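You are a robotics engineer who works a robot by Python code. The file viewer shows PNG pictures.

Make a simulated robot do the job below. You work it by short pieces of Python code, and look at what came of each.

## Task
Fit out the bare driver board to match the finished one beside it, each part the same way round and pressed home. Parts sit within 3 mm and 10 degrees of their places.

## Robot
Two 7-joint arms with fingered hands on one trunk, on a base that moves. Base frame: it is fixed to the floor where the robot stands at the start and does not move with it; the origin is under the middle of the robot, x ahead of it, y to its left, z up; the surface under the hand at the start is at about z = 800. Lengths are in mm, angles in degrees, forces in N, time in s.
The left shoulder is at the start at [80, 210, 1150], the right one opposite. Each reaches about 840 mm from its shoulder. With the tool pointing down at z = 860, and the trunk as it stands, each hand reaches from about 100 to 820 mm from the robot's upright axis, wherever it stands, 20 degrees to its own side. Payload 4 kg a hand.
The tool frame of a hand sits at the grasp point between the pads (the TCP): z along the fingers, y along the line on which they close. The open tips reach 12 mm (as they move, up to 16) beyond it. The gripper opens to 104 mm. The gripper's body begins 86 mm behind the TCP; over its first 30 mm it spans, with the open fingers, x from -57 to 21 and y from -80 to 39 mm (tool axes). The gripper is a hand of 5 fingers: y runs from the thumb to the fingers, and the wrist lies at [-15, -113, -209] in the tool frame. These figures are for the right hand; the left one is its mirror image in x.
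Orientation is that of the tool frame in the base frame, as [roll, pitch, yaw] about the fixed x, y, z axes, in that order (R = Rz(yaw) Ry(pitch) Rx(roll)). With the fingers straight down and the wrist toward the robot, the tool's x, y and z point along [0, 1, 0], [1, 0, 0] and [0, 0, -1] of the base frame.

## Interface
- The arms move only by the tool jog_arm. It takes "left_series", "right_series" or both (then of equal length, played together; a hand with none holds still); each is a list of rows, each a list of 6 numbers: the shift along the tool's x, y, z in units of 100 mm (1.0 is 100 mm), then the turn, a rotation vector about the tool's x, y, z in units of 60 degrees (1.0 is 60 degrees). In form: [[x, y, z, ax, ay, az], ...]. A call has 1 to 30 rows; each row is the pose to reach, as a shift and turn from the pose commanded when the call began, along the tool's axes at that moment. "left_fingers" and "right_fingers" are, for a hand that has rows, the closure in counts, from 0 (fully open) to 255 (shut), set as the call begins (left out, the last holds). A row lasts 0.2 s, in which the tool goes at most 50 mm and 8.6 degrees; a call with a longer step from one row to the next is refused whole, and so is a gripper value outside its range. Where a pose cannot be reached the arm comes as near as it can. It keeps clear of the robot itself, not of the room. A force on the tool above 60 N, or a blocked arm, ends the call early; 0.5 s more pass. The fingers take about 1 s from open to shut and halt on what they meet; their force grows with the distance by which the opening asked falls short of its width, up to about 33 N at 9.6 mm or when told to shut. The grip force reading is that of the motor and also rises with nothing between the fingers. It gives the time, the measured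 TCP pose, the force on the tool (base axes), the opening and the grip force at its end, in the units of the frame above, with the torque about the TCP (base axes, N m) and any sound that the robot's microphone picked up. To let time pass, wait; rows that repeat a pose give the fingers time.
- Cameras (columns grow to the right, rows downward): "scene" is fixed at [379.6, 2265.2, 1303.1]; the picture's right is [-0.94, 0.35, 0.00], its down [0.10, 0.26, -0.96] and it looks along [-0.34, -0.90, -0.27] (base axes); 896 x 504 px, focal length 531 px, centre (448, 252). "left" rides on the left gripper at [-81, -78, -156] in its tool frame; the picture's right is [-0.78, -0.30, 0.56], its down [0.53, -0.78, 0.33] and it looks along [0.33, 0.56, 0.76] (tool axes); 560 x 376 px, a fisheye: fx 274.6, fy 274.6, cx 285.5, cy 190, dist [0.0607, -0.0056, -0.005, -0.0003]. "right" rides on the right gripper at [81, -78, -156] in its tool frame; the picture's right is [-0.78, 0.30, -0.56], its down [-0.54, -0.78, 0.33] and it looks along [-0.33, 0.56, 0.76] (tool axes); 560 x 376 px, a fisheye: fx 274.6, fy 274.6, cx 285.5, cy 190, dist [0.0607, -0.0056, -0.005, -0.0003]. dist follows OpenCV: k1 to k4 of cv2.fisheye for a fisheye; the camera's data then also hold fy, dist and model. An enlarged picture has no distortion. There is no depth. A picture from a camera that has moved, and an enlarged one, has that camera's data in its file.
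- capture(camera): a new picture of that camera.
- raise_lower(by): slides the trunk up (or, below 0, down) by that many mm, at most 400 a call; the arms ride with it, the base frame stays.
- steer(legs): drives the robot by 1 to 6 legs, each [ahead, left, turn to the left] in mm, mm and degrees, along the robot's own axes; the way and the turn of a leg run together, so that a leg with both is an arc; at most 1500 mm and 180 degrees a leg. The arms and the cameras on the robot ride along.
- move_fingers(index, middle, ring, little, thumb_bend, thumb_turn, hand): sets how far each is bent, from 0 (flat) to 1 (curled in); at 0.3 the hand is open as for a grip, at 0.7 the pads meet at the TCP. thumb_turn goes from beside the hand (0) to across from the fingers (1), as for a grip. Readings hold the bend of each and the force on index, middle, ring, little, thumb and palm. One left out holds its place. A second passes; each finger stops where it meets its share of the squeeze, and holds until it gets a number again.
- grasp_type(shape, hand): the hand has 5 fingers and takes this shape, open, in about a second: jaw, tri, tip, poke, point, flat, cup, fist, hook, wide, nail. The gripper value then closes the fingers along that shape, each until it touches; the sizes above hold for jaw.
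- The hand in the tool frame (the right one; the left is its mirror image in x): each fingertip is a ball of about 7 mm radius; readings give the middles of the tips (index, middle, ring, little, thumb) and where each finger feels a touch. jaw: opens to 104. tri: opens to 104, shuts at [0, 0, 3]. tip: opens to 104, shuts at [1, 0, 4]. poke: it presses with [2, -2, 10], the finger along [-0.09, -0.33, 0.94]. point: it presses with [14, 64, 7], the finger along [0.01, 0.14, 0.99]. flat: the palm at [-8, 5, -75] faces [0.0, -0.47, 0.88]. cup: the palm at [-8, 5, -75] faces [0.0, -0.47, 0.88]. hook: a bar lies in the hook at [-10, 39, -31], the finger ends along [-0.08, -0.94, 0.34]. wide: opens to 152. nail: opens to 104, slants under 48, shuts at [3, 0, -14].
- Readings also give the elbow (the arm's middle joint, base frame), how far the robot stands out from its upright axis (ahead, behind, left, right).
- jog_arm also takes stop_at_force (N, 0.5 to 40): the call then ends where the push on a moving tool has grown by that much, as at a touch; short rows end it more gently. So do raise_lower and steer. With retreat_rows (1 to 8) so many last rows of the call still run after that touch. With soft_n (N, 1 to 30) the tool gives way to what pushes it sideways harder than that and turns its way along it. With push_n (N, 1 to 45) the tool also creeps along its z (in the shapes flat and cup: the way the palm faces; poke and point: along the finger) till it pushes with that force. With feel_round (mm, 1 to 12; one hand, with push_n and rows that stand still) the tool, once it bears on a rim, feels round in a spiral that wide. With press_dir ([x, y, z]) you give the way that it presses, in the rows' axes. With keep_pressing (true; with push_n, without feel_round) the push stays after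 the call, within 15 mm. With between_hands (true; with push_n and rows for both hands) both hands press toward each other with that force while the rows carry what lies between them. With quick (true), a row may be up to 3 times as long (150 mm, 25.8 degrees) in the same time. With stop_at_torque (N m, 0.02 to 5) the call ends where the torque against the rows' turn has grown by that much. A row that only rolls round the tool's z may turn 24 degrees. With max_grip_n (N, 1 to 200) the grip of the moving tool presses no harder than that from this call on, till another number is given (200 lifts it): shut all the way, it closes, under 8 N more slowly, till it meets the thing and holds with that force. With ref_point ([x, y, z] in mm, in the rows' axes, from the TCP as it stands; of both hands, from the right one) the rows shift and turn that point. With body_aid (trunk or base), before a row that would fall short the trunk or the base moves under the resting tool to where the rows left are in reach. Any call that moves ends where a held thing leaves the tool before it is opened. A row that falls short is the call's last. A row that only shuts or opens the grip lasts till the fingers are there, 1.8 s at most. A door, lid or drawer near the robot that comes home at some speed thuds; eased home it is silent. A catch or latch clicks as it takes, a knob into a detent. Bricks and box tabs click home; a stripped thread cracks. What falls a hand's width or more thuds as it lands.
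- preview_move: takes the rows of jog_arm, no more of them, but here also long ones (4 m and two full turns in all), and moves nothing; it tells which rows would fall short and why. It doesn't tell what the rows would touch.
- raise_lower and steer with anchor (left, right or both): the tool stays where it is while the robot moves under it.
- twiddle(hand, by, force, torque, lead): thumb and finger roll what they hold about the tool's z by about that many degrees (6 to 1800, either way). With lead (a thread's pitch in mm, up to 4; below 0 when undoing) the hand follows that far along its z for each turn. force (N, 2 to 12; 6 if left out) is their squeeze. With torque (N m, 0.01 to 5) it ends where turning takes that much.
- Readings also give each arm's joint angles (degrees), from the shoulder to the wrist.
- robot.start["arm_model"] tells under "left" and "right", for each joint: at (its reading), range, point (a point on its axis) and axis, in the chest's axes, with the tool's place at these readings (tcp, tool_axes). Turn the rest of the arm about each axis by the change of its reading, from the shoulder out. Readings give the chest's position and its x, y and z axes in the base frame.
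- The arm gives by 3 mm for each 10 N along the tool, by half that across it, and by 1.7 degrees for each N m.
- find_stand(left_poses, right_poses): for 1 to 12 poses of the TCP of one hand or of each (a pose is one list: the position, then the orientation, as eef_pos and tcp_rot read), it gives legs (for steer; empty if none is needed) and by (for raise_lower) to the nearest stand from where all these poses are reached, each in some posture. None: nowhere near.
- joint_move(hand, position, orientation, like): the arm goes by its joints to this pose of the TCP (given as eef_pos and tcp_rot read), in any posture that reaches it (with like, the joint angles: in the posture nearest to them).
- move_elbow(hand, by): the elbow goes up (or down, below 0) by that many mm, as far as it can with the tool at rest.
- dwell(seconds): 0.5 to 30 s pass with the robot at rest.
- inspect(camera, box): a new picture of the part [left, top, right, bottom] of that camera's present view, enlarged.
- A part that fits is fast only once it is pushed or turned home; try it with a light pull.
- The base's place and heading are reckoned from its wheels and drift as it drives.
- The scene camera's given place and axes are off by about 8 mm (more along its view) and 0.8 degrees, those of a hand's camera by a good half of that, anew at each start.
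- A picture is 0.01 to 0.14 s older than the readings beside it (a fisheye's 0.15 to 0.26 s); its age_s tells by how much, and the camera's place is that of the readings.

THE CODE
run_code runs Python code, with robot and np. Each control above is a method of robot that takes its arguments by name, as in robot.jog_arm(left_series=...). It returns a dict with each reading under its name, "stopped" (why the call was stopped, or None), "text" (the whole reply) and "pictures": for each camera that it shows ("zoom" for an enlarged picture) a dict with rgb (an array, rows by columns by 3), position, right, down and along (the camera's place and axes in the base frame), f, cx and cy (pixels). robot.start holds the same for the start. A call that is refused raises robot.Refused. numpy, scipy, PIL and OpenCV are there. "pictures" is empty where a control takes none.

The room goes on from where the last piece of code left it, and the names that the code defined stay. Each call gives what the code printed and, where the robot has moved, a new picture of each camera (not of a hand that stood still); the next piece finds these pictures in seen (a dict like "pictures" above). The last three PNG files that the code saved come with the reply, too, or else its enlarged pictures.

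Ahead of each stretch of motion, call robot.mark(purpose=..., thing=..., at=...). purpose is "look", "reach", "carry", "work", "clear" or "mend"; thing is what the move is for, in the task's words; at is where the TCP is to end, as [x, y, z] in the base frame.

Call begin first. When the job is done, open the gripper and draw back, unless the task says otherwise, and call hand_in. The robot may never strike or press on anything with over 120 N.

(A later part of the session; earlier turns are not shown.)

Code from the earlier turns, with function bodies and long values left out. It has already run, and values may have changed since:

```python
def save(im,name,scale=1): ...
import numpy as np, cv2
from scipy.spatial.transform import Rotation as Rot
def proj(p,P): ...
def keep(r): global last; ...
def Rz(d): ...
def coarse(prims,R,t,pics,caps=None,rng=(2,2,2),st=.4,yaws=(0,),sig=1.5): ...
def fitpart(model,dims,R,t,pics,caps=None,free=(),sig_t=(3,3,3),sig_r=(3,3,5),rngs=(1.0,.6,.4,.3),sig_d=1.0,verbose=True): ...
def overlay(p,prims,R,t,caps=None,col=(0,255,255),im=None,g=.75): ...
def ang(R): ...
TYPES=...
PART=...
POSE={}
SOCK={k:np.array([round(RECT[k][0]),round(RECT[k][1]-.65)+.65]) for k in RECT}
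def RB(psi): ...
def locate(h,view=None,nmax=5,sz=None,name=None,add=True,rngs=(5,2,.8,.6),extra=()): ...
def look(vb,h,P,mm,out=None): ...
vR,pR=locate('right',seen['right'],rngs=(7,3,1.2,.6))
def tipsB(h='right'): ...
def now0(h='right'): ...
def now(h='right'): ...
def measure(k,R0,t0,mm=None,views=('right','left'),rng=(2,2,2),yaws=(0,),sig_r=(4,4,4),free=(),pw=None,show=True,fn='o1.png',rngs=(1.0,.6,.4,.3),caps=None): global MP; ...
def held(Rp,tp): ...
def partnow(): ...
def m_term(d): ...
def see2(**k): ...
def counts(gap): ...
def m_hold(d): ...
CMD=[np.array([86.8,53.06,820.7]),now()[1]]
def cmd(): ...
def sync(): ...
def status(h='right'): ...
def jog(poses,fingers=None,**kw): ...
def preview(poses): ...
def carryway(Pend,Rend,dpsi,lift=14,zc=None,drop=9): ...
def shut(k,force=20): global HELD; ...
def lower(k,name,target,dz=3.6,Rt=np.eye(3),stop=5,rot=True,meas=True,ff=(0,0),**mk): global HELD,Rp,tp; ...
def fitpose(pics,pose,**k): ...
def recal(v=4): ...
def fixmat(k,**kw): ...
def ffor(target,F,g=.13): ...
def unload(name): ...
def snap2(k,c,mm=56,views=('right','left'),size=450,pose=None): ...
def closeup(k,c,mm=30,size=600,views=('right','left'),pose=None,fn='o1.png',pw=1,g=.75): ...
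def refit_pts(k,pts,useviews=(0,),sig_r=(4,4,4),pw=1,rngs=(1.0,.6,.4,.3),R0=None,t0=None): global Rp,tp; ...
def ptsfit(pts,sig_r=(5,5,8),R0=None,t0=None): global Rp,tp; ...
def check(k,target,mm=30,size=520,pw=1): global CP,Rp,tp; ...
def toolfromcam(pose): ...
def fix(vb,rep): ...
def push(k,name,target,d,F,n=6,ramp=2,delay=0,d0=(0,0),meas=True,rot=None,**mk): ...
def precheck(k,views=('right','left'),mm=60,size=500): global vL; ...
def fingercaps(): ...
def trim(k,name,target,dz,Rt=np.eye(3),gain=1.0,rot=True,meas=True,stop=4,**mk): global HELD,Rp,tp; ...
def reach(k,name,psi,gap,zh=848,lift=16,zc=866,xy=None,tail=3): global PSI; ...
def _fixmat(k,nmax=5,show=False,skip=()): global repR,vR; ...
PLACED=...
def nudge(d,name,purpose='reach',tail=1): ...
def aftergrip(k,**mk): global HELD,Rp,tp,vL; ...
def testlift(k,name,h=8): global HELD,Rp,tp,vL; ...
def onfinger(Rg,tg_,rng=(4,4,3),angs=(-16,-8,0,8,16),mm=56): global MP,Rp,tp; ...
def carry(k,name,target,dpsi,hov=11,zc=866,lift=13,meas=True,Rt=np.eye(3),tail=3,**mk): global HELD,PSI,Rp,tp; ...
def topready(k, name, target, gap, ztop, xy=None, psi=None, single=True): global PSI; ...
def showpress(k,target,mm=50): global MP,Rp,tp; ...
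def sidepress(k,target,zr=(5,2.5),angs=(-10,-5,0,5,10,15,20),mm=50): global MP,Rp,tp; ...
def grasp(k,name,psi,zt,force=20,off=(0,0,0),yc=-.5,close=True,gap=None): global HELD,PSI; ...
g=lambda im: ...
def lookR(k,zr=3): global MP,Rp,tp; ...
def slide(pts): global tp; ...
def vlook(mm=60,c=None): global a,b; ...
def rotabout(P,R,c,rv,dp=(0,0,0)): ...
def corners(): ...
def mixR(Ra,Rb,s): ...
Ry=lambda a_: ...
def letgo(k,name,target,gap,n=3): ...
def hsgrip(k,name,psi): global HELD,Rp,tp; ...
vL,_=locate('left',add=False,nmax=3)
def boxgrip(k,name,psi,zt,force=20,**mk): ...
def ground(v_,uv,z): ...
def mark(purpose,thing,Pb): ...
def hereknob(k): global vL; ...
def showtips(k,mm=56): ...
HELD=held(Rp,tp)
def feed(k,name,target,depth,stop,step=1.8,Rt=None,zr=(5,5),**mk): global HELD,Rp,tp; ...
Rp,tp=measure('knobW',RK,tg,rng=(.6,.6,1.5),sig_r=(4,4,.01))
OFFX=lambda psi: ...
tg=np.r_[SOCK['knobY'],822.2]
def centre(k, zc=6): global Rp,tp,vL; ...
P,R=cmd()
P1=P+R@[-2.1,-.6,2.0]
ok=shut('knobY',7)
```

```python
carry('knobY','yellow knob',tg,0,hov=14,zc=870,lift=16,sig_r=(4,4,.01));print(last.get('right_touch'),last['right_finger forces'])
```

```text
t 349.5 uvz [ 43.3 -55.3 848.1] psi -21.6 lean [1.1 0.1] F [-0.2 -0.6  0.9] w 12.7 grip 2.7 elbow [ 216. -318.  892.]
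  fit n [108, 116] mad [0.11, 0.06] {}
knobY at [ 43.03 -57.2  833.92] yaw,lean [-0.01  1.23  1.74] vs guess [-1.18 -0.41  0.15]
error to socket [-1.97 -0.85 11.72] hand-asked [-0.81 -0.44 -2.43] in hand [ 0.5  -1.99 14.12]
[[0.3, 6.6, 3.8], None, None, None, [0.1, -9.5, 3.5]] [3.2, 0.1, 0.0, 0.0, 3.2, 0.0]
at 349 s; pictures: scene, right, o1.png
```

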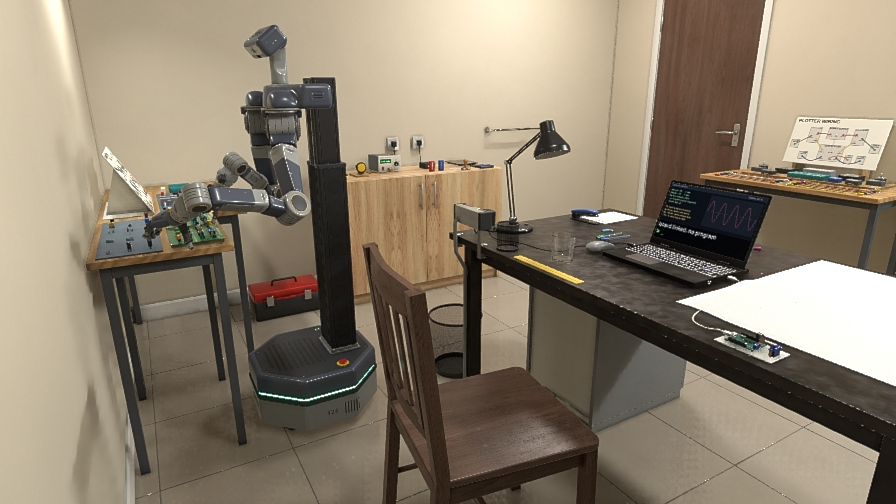

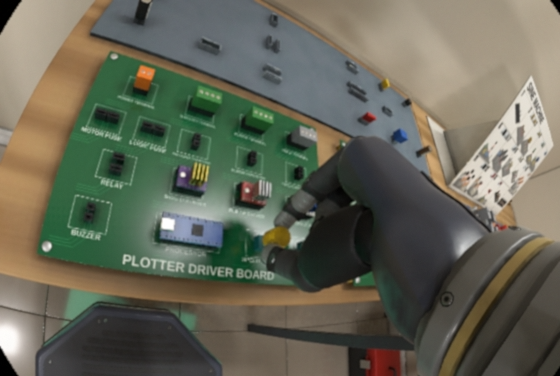

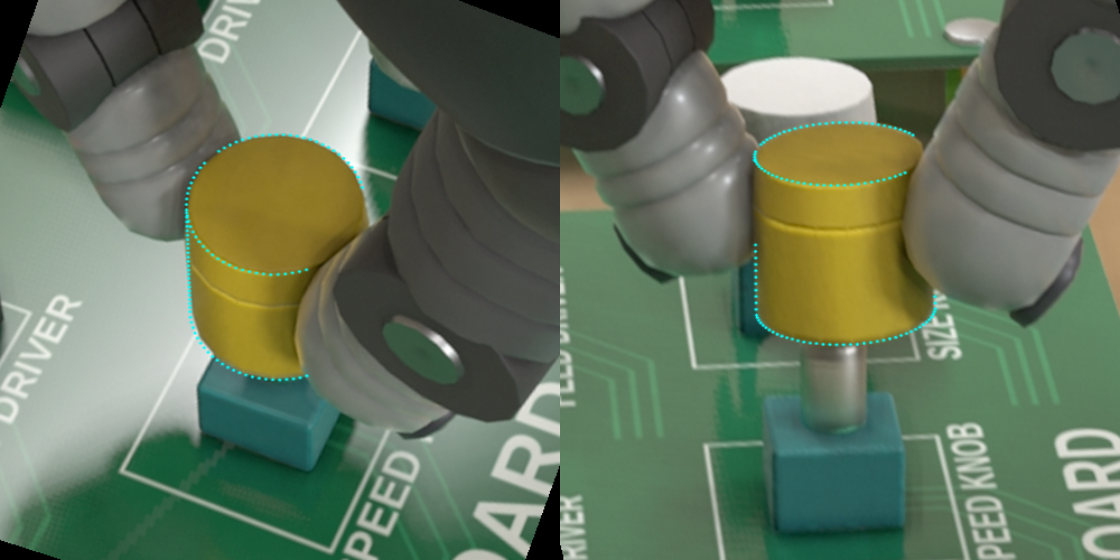

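```python
trim('knobY','yellow knob',tg,12.3,stop=2.5,sig_r=(4,4,.01))
if np.linalg.norm((tp-tg)[:2])<1.3: feed('knobY','yellow knob',tg,tp[2]-tg[2]+.5,3,Rt=np.eye(3),sig_r=(4,4,.01))
```

```text
t 350.6 uvz [ 45.8 -56.2 848.4] psi -21.6 lean [2.2 2. ] F [-0.3 -0.3  0.3] w 12.7 grip 3.1 elbow [ 220. -314.  892.]
  fit n [109, 115] mad [0.08, 0.08] {}
knobY at [ 45.13 -57.45 834.73] yaw,lean [ 0.01 -0.69 -1.97] vs guess [0.13 0.11 0.23]
error to socket [ 0.13 -1.1  12.53] hand-asked [ 0.04 -1.2  -0.01] asked move [1.66 0.42 0.64] in hand [ 0.42 -1.83 13.9 ]
t 353.0 uvz [ 44.9 -54.3 838.9] psi -21.7 lean [1.4 0.4] F [-0.9 -1.7  0.3] w 12.6 grip 3.2 elbow [ 222. -318.  893.]
[-0.86, -0.45, 0.07]
  fit n [107, 111] mad [0.07, 0.07] {}
knobY at [ 45.   -56.08 823.1 ] yaw,lean [ 0.09 -1.39 -0.05] vs guess [-0.    0.27 -0.72]
error [-0.    0.27  0.9 ] tips in part [[  3.7  12.5   9.7]
 [ -3.9 -11.6  10.3]]
at 353 s; pictures: scene, right, o1.png
```

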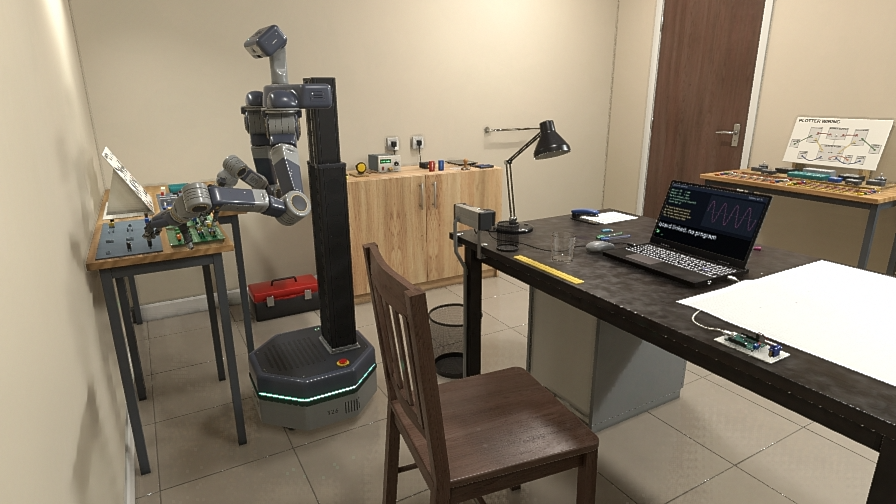

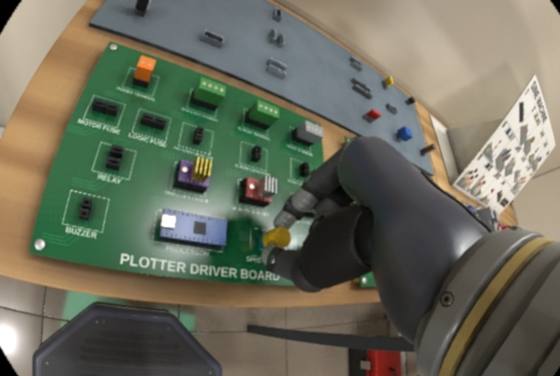

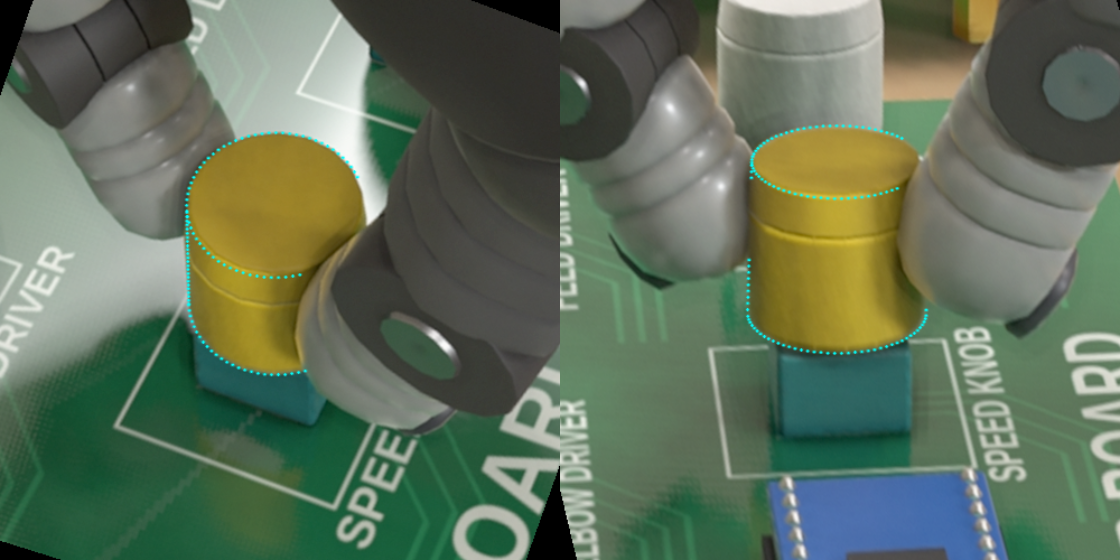

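```python
sync();P,R=cmd();mark('work','yellow knob',P-[0,0,2]);ff=np.r_[ffor(tg,6,.11),0];pd=[float(a_) for a_ in (R.T@[0,0,-1.]).round(4)]
jog([(P+[0,0,-.6],R)]*2,255,max_grip_n=9)
if last['right_gripper_force']>5:
    P,R=cmd();jog([(P+ff*min(1,(i+1)/3),R) for i in range(7)],push_n=6,press_dir=pd)
see2(left=True);Rp,tp=measure('knobY',np.eye(3),tg,rng=(.6,.6,1.5),sig_r=(4,4,.01));print('error',(tp-tg).round(2),'tips in part',((tipsB()[[0,4]]-tp)@Rp).round(1))
```

```text
t 353.6 uvz [ 45.4 -55.3 834.1] psi -21.6 lean [1.3 0.3] F [-0.9 -1.8  0.5] w 13.1 grip 3.9 elbow [ 226. -320.  891.]
  fit n [107, 106] mad [0.08, 0.08] {}
knobY at [ 45.03 -56.24 822.5 ] yaw,lean [ 0.02 -1.98  1.01] vs guess [0.03 0.11 0.3 ]
error [0.03 0.11 0.3 ] tips in part [[  3.7  12.5   9.4]
 [ -3.9 -11.7   9.7]]
at 354 s; pictures: scene, o1.png
```

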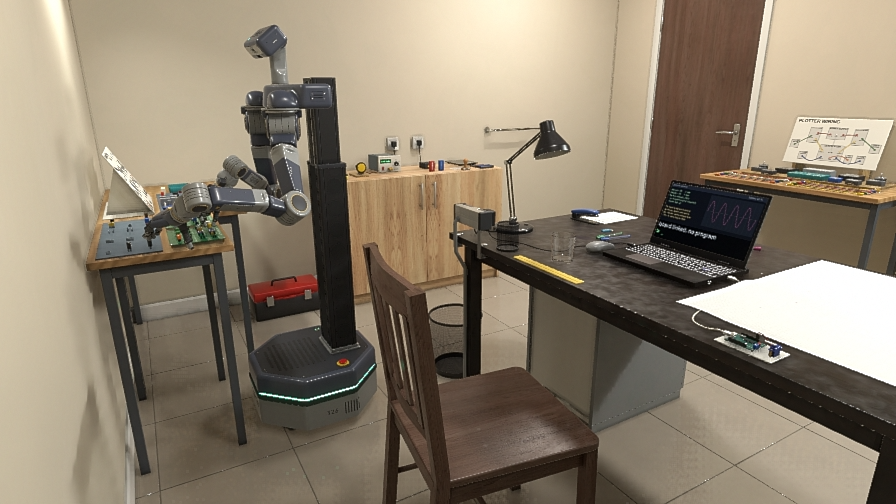

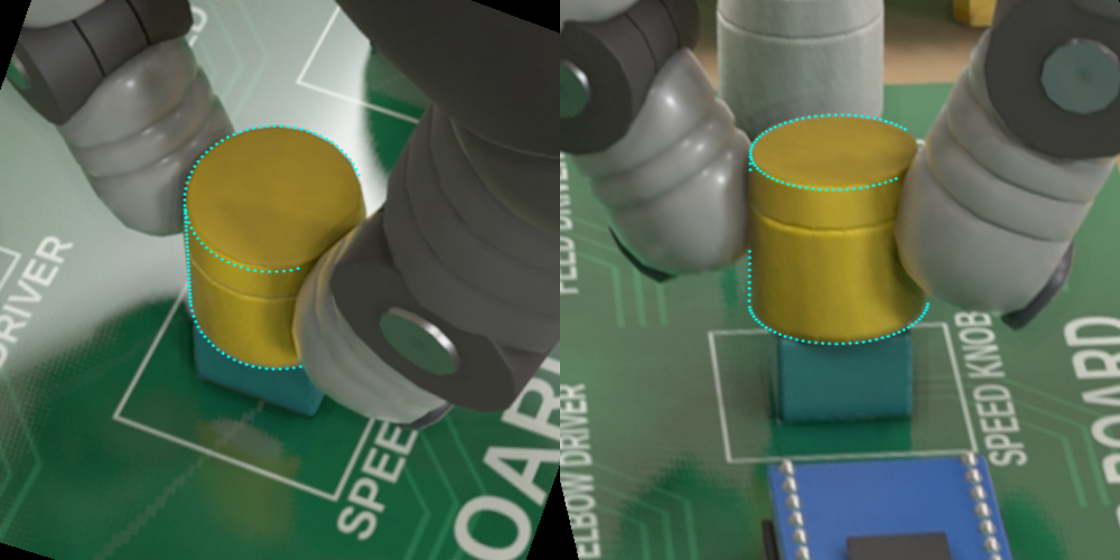

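```python
sync();P,R=cmd();mark('work','yellow knob',P-[0,0,2])
jog([(P,R)]*2,255,max_grip_n=18)
if 5.5<last['right_gripper_force']<14:
    P,R=cmd();jog([(P+ff*min(1,(i+1)/3),R) for i in range(7)],push_n=6,press_dir=pd)
see2(left=True);Rp,tp=measure('knobY',np.eye(3),tg,rng=(.6,.6,1.5),sig_r=(4,4,.01));print('error',(tp-tg).round(2),'tips in part',((tipsB()[[0,4]]-tp)@Rp).round(1))
```

```text
t 354.5 uvz [ 45.8 -54.1 836. ] psi -21.6 lean [1.3 0.3] F [-0.6 -1.7  0.6] w 10.7 grip 9.6 elbow [ 225. -318.  892.]
t 356.4 uvz [ 42.1 -49.6 833.4] psi -21.8 lean [0.8 0.6] F [-12.7  12.5   4.5] w 4.0 grip 17.9 elbow [ 223. -314.  891.]
   !! ['heard: snap']
  fit n [16, 45] mad [0.03, 0.04] {}
knobY at [ 45.1  -56.37 822.81] yaw,lean [-0.04 -2.75 -1.48] vs guess [ 0.1  -0.02  0.61]
error [ 0.1  -0.02  0.61] tips in part [[ -6.   11.1   6.6]
 [-10.9   9.7  10.2]]
at 356 s; pictures: scene, right, o1.png
```

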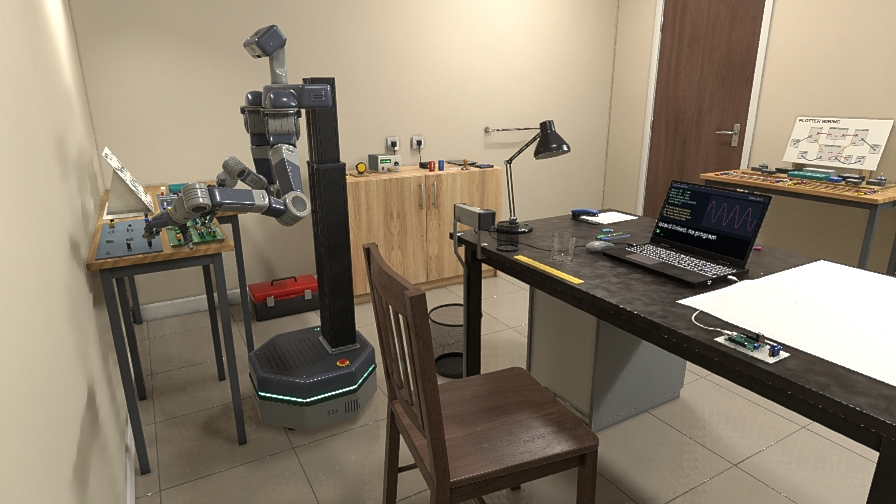

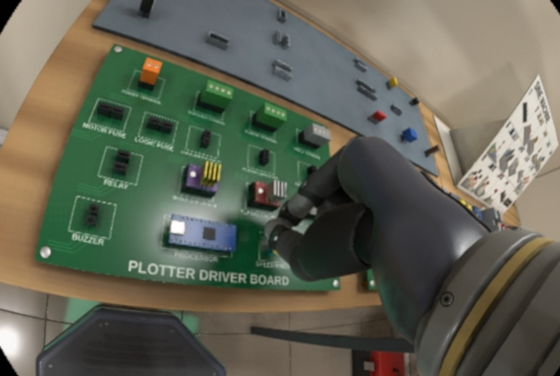

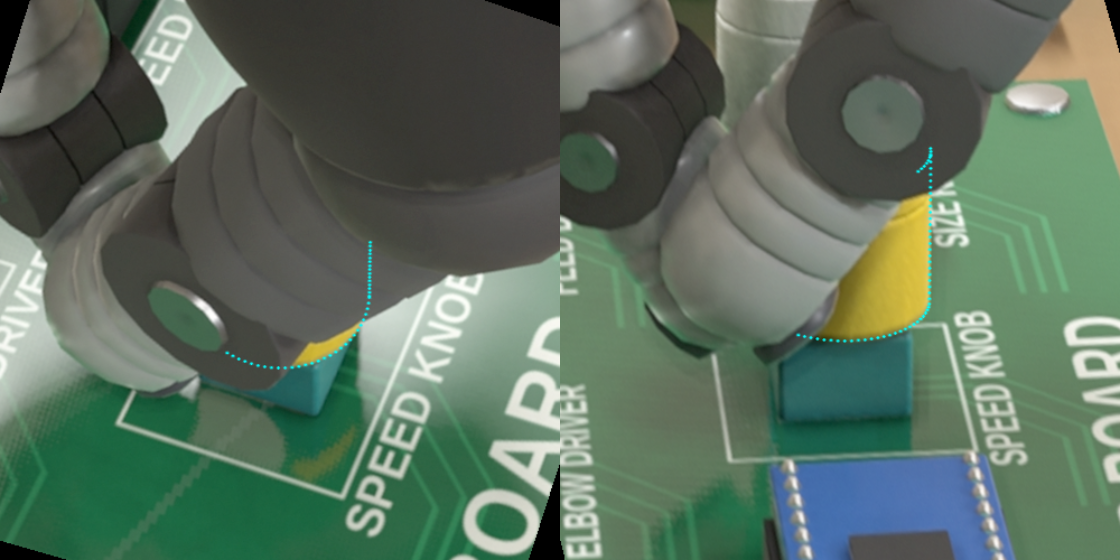

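```python
P,R=now();Pc=CMD[0].copy();x_=R[:,0]*[1,1,0];Q=P+x_*10.5;mark('clear','yellow knob',Q+[0,0,20])
ps=[(np.r_[P[:2]+x_[:2]*1,P[2]-.5],CMD[1]),(P+x_*6,CMD[1]),(Q,CMD[1]),(Q+[0,0,2],CMD[1]),(Q+[0,0,10],CMD[1]),(Q+[0,0,20],CMD[1]),(Q+[0,0,24],CMD[1]),(Q+[0,0,24],CMD[1]),(Q+[0,0,24],CMD[1])]
jog(ps,255,max_grip_n=4);PLACED['knobY']=(np.eye(3),tg.copy())
see2(left=True);sync();print(last['right_fingertips']);Rp,tp=measure('knobY',np.eye(3),tg,rng=(.6,.6,1.5),sig_r=(4,4,.01));print('error',(tp-tg).round(2))
```

```text
t 357.7 uvz [ 29.5 -45.1 830.2] psi -21.7 lean [ 1.6 -0.1] F [ 0.5  0.3 -1.1] w 0.0 grip 6.3 elbow [ 208. -314.  890.]
   !! ['stopped in row 5 (right hand): the held thing left the tool; the commanded pose is now the measured one']
[[1.8, 5.1, 4.6], [-9.3, -3.8, -49.2], [-25.7, -7.1, -58.2], [-35.6, -7.4, -64.2], [-0.2, -4.9, 2.3]]
  fit n [22] mad [0.05] {}
knobY at [ 43.7  -56.11 823.14] yaw,lean [ 0.02 -4.85  0.43] vs guess [-1.3   0.24  0.94]
error [-1.3   0.24  0.94]
at 358 s; pictures: scene, right, o1.png
```

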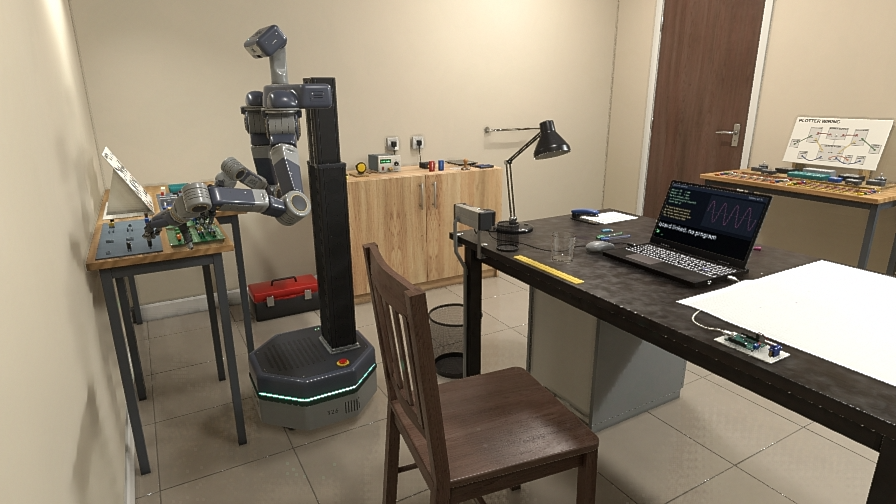

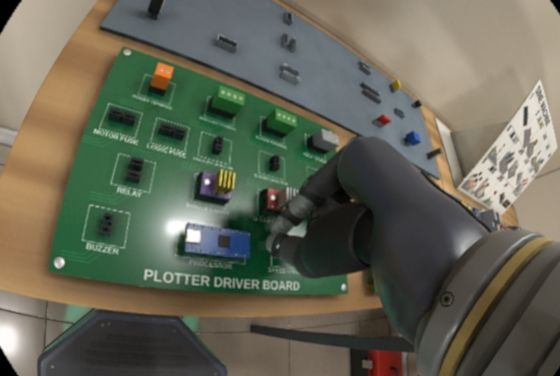

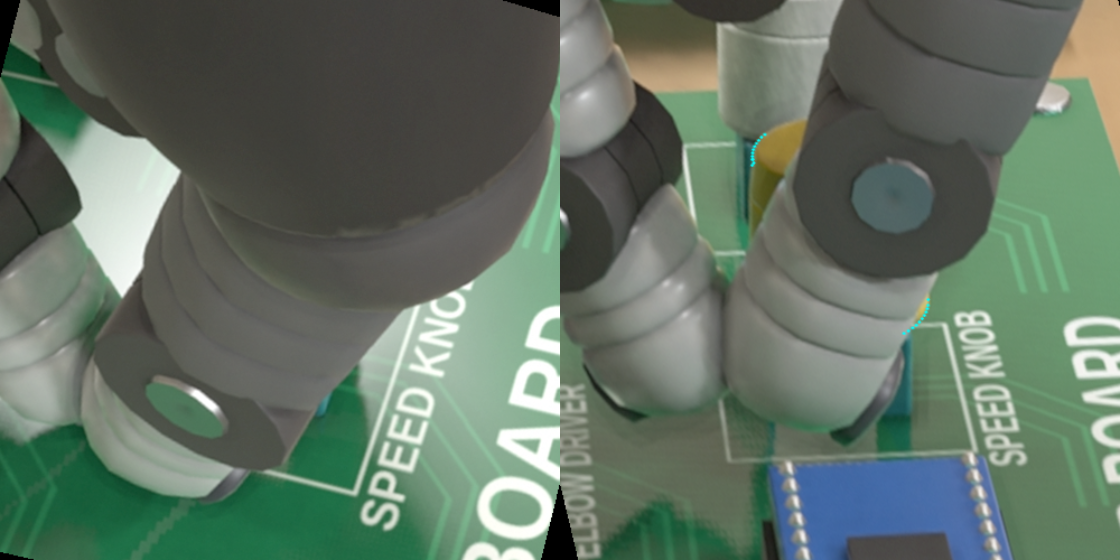

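```python
sync();P,R=cmd();mark('clear','yellow knob',P+[0,0,26]);jog([(P+[0,0,4],R),(P+[0,0,14],R),(P+[0,0,26],R)])
reach('buz','buzzer',-60,22,zh=843,lift=4,zc=870)
vL,_=locate('left',add=False,nmax=3);mod,d=TYPES['knob'];ims=[]
for k_,du in (('knobY',0),('knobW',0),('knobY',270),('knobW',270)):
    t_=np.r_[np.array(SOCK[k_])+[du,0],822.15];q=look(vL,'left',t_+[0,0,4],36,300);ims.append(overlay(q,mod(d),np.eye(3),t_,[]))
save(np.hstack(ims),'o2.png')
```

```text
t 358.8 uvz [ 31.8 -50.  856.1] psi -21.8 lean [1.6 0.1] F [ 0.4 -0.1  0.6] w 0.0 grip 3.7 elbow [ 192. -314.  891.]
t 363.3 uvz [377.7 260.3 841.6] psi -60.0 lean [0.2 0. ] F [-0.5  0.9 -1.1] w 23.2 grip 0.2 elbow [ 160.  -81. 1002.]
mat fix [-1.73  0.5  -1.7   0.01  0.02 -0.37] [('buz', 0.04), ('fuseY', 0.11)]
hand - asked [-0.05 -1.57 -2.47]
at 363 s; pictures: scene, right, o1.png, o2.png
```

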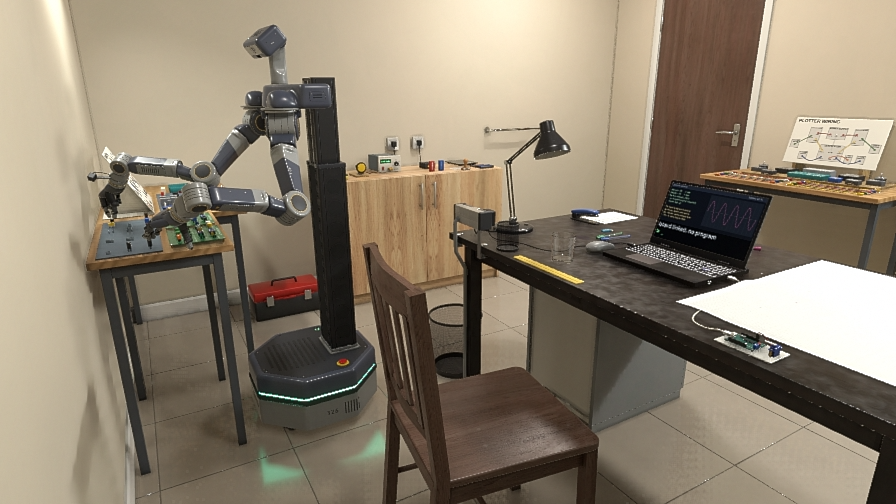

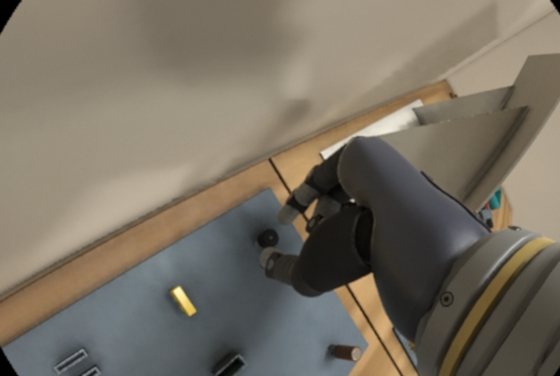

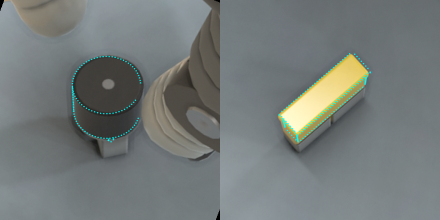

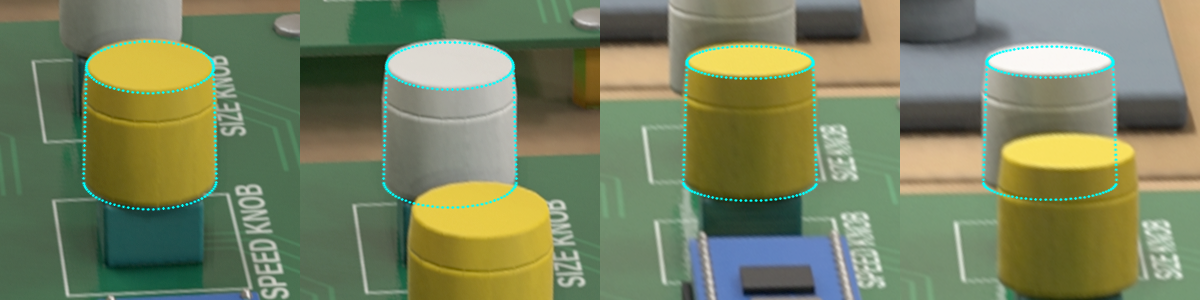

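```python
def lowerto(k,name,psi,zt):
    ok=grasp(k,name,psi,zt,close=False,off=-RB(psi)@[.4,0,0]);return relook(k)
def relook(k):
    global vL
    vL,_=locate('left',add=False,nmax=3);_fixmat(k);sync();P,R=now();o=(POSE[k][1]-P)@R;print('part in tool axes',o.round(2),'tips',last['right_fingertips'][0],last['right_fingertips'][4]);showtips(k);return o
o=lowerto('buz','buzzer',-60,825.6)
```

```text
t 364.6 uvz [375.1 268.3 828.1] psi -60.1 lean [-0.1 -0.3] F [ 0.2 -0.3 -0.2] w 23.2 grip 0.1 elbow [ 165.  -79. 1000.]
mat fix [-1.95  1.26 -1.04  0.01  0.01 -0.31] [('buz', 0.03), ('fuseY', 0.11)]
part in tool axes [-1.37 -2.15 11.8 ] tips [1.6, 17.8, 3.6] [-0.1, -17.4, 2.8]
at 365 s; pictures: scene, right, o1.png
```

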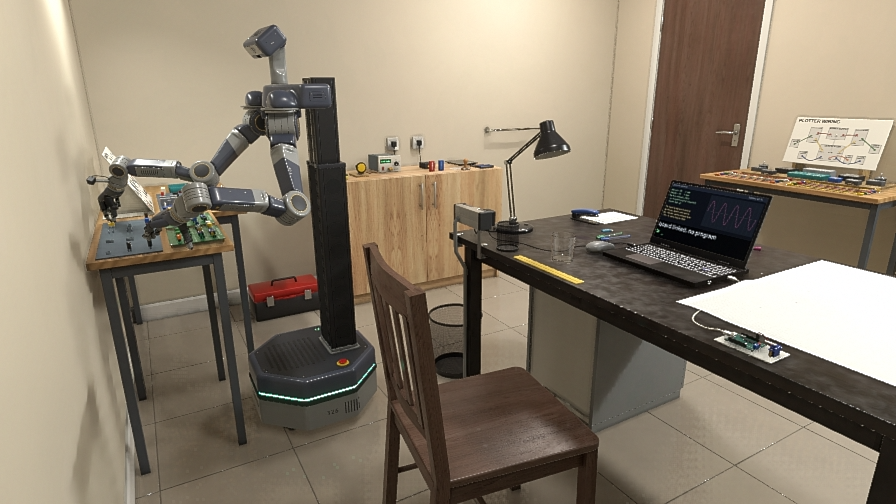

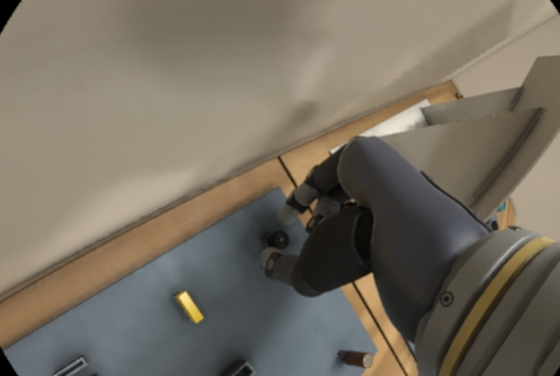

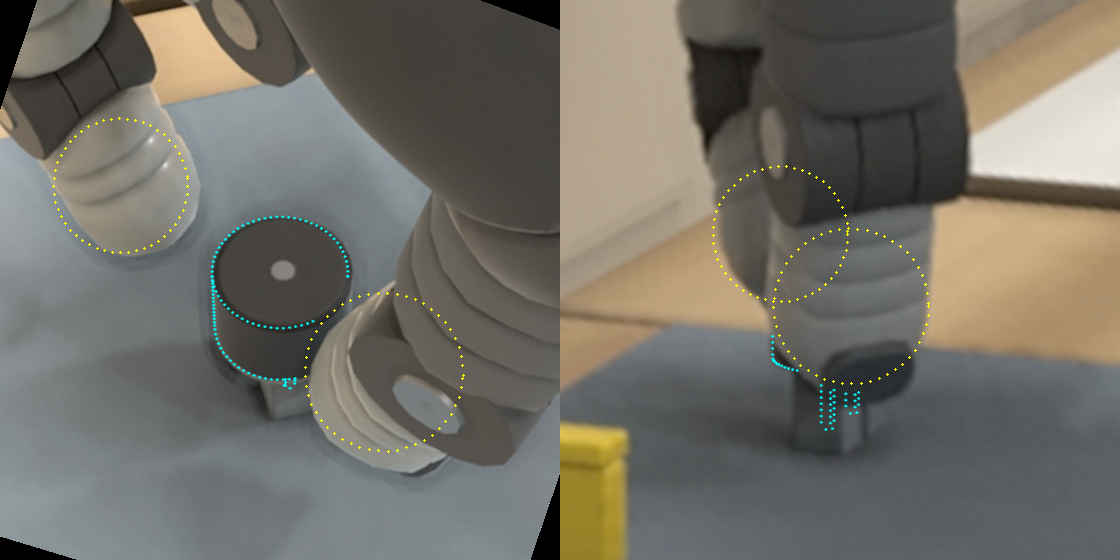

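```python
def recentre(k,name,o,want,gain=.85):
    P,R=cmd();P1=P+R@((o-np.asarray(want))*gain);mark('reach',name,P1);jog([(P1,R)]*3);return relook(k)
o=recentre('buz','buzzer',o,(.4,-.6,9.6))
```

```text
t 365.2 uvz [374.9 264.6 825.3] psi -59.7 lean [-0.1 -0.4] F [-0.9  0.5 -0.3] w 23.2 grip 0.0 elbow [167. -79. 996.]
mat fix [-0.84  1.25 -1.19  0.01  0.01 -0.24] [('buz', 0.03), ('fuseY', 0.1)]
part in tool axes [-0.12 -0.2  10.03] tips [1.6, 17.8, 3.6] [-0.1, -17.4, 2.8]
at 365 s; pictures: scene, o1.png
```

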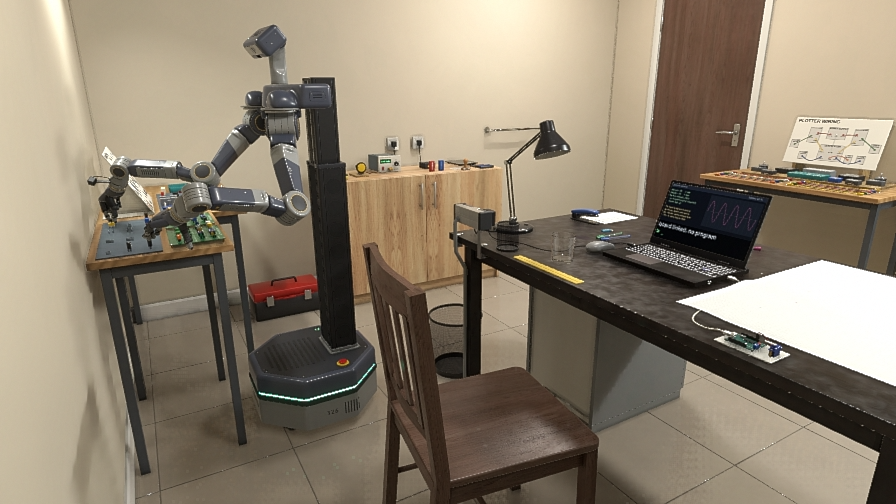

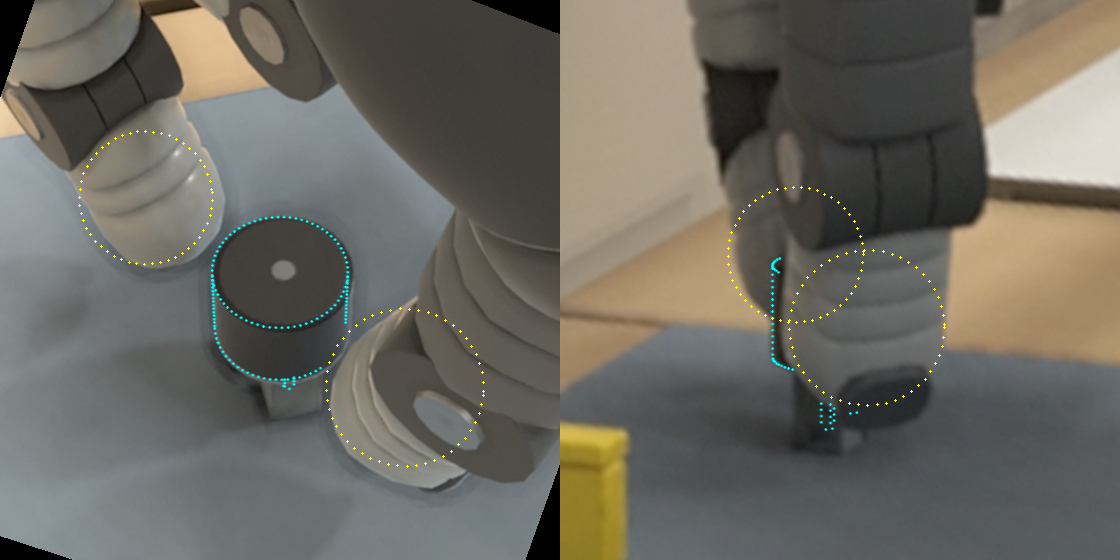

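```python
ok=shut('buz',7.5);vL,_=locate('left',add=False,nmax=3);_fixmat(None,skip=('buz',));sync()
def rightfit(k,dz=.7,rng=(2,2,0),sig_r=(1.5,1.5,.01),fn='o2.png'):
    global Rp,tp,HELD
    mod,d=TYPES[PART[k][0]];R0,t0=POSE[k];cp=fingercaps();q=look(vR,'right',t0+[0,0,d['h']/2-2],50,500)
    R_,t_=coarse(mod(d),R0,t0+[0,0,dz],[q],cp,rng=rng);Rp,tp,_=fitpart(mod,d,R_,t_,[q],cp,sig_t=(2,2,.02),sig_r=sig_r);HELD=held(Rp,tp)
    print(k,'moved',(tp-t0).round(2),ang(Rp).round(1),'in hand',HELD[1].round(2));save(overlay(q,mod(d),Rp,tp,cp),fn)
rightfit('buz')
```

```text
t 366.3 uvz [375.3 265.1 826.3] psi -59.8 lean [-0.2 -0.3] F [ 0.2 -0.1 -0.5] w 12.4 grip 6.5 elbow [167. -79. 996.]
touch [[-0.8, 6.0, 3.8], None, None, None, [-0.7, -8.4, 3.5]] tips [0.9, 10.8, 4.0] [-0.8, -13.9, 3.0]
mat fix [-1.45  1.09 -0.4   0.01  0.01 -0.  ] [('fuseY', 0.02)]
  fit n [77] mad [0.07] {}
buz moved [-0.89  0.01  0.7 ] [90.   2.2 -1.1] in hand [-0.26 -1.   10.31]
at 366 s; pictures: scene, right, o2.png
```

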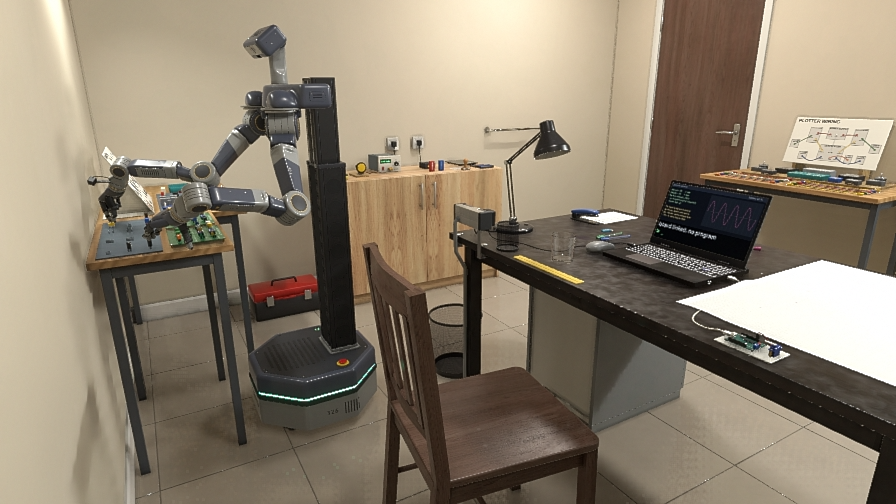

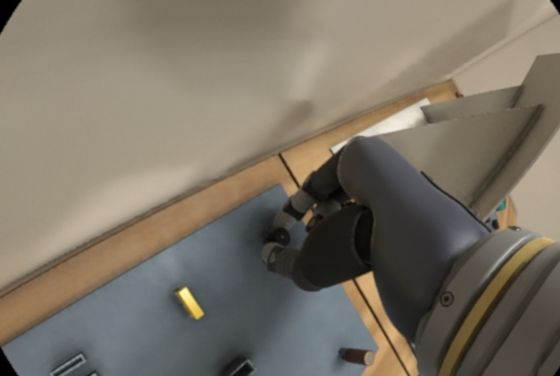

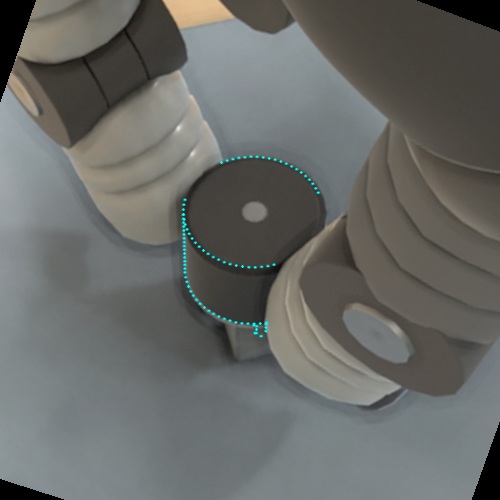

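```python
HELD=held(Rz(90),tp);tg=np.r_[SOCK['buz'],822.2];RT=Rz(180)
carry('buz','buzzer',tg,90,hov=11,zc=870,lift=14,Rt=RT,pw=1,sig_r=(4,4,8),yaws=(0,-10,10))
```

```text
t 371.1 uvz [-87.2 -55.7 839.4] psi 30.3 lean [0.1 0. ] F [-0.6  0.   2.1] w 8.8 grip 7.4 elbow [ 185. -305.  893.]
  fit n [73, 80] mad [0.05, 0.09] {}
buz at [-85.26 -57.77 830.4 ] yaw,lean [168.96  -1.02  -1.05] vs guess [ 0.07 -0.09  0.59]
error to socket [-0.26 -1.42  8.2 ] hand-asked [-0.33 -1.36 -3.39] in hand [-0.28 -1.11  9.72]
at 371 s; pictures: scene, right, o1.png
```

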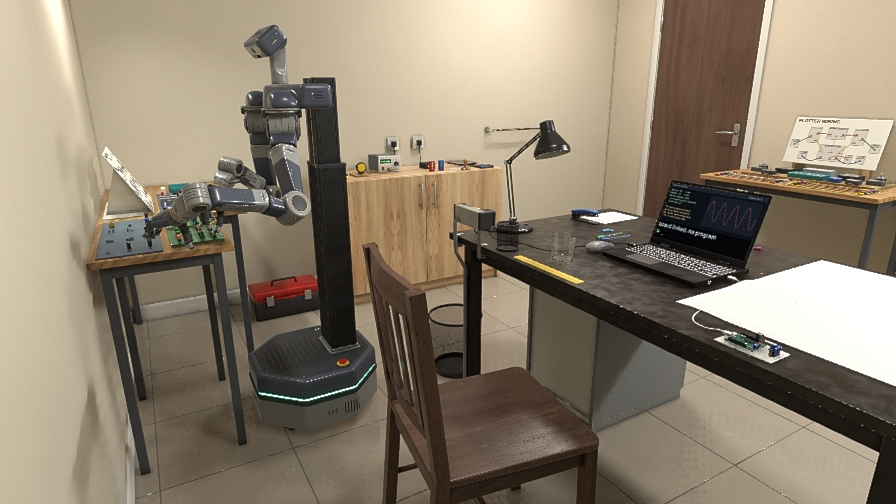

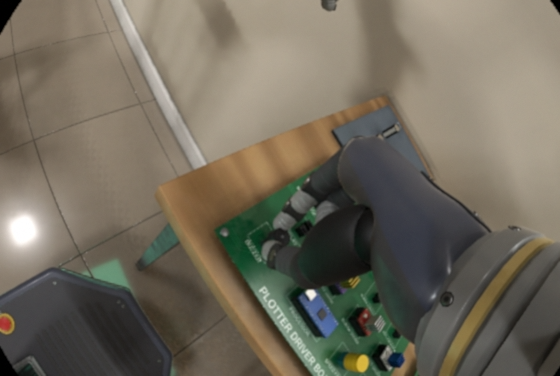

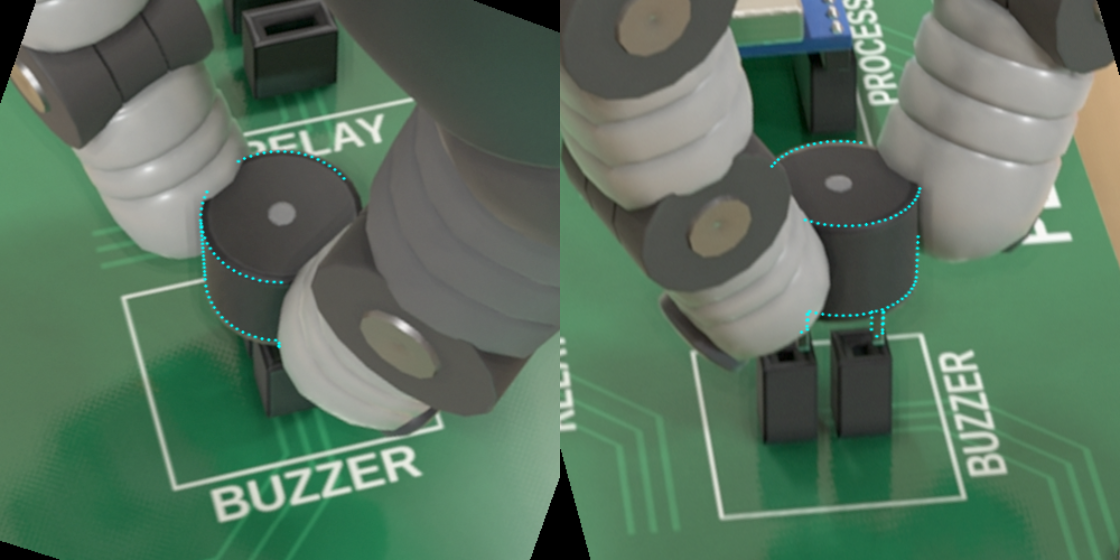

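```python
def pinview(k,target,mm=22,size=600,gam=.6):
    global CP
    CP=[look(v_,h,np.asarray(target)+[0,0,2.5],mm,size) for v_,h in((vR,'right'),(vL,'left'))];ims=[]
    for q in CP:
        im=(255*(q['rgb']/255.)**gam).astype(np.uint8).copy()
        for s in (-1,1):
            for X,col in ((np.r_[target[:2],822.1]+[0,s*3.4,0],(255,0,0)),(Rp@[0,s*3.4,-7]+tp,(0,255,255))):
                x,y=proj(q,X);cv2.circle(im,(int(round(x)),int(round(y))),2,col,-1)
        ims.append(im)
    save(np.hstack(ims),'o1.png')
pinview('buz',tg);print(last.get('right_mean force'),last.get('right_touch'))
```

```text
[-0.41, 0.12, 0.48] [[-0.2, 5.9, 3.7], None, None, None, [-0.9, -7.9, 3.2]]
at 371 s; pictures: o1.png
```

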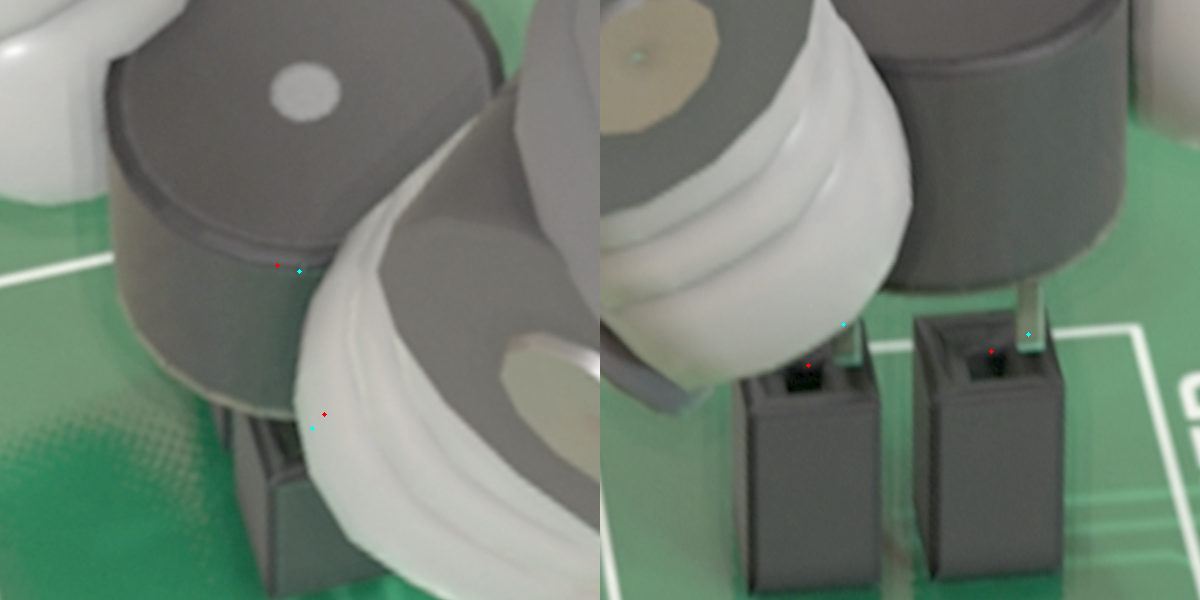

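```python
def pinpose(k,target,yaw,rng=(1.2,1.2,1.5),**kw):
    global Rp,tp,HELD
    see2(left=True);sync();R_,t_=partnow();Rp,tp=measure(k,R_,t_,pw=0,sig_r=(3,3,.01),rng=rng,fn='o2.png');HELD=held(Rp,tp);print('error',(tp-target).round(2),'pin tips',(tp+Rp@[0,0,-7.5]-target).round(2));pinview(k,target,**kw)
Rp=Rot.from_euler('z',180-ang(Rp)[0],degrees=True).as_matrix()@Rp;sync();HELD=held(Rp,tp)
P,R=cmd();P1=P+[.15,1.35,.5];mark('carry','buzzer',P1);jog([(P+[0,.6,.5],R),(P1,R),(P1,R),(P1,R)],stop_at_force=3);pinpose('buz',tg,180)
```

```text
t 372.1 uvz [-86.7 -56.6 841.5] psi 30.3 lean [ 0.3 -0. ] F [ 0.5 -0.5  0.6] w 8.8 grip 7.8 elbow [ 183. -305.  892.]
  fit n [70, 60] mad [0.05, 0.07] {}
buz at [-85.69 -56.21 831.17] yaw,lean [179.92  -2.49  -1.78] vs guess [0.34 0.13 0.08]
error [-0.69  0.14  8.97] pin tips [-0.37  0.38  1.49]
at 372 s; pictures: scene, o2.png, o1.png
```

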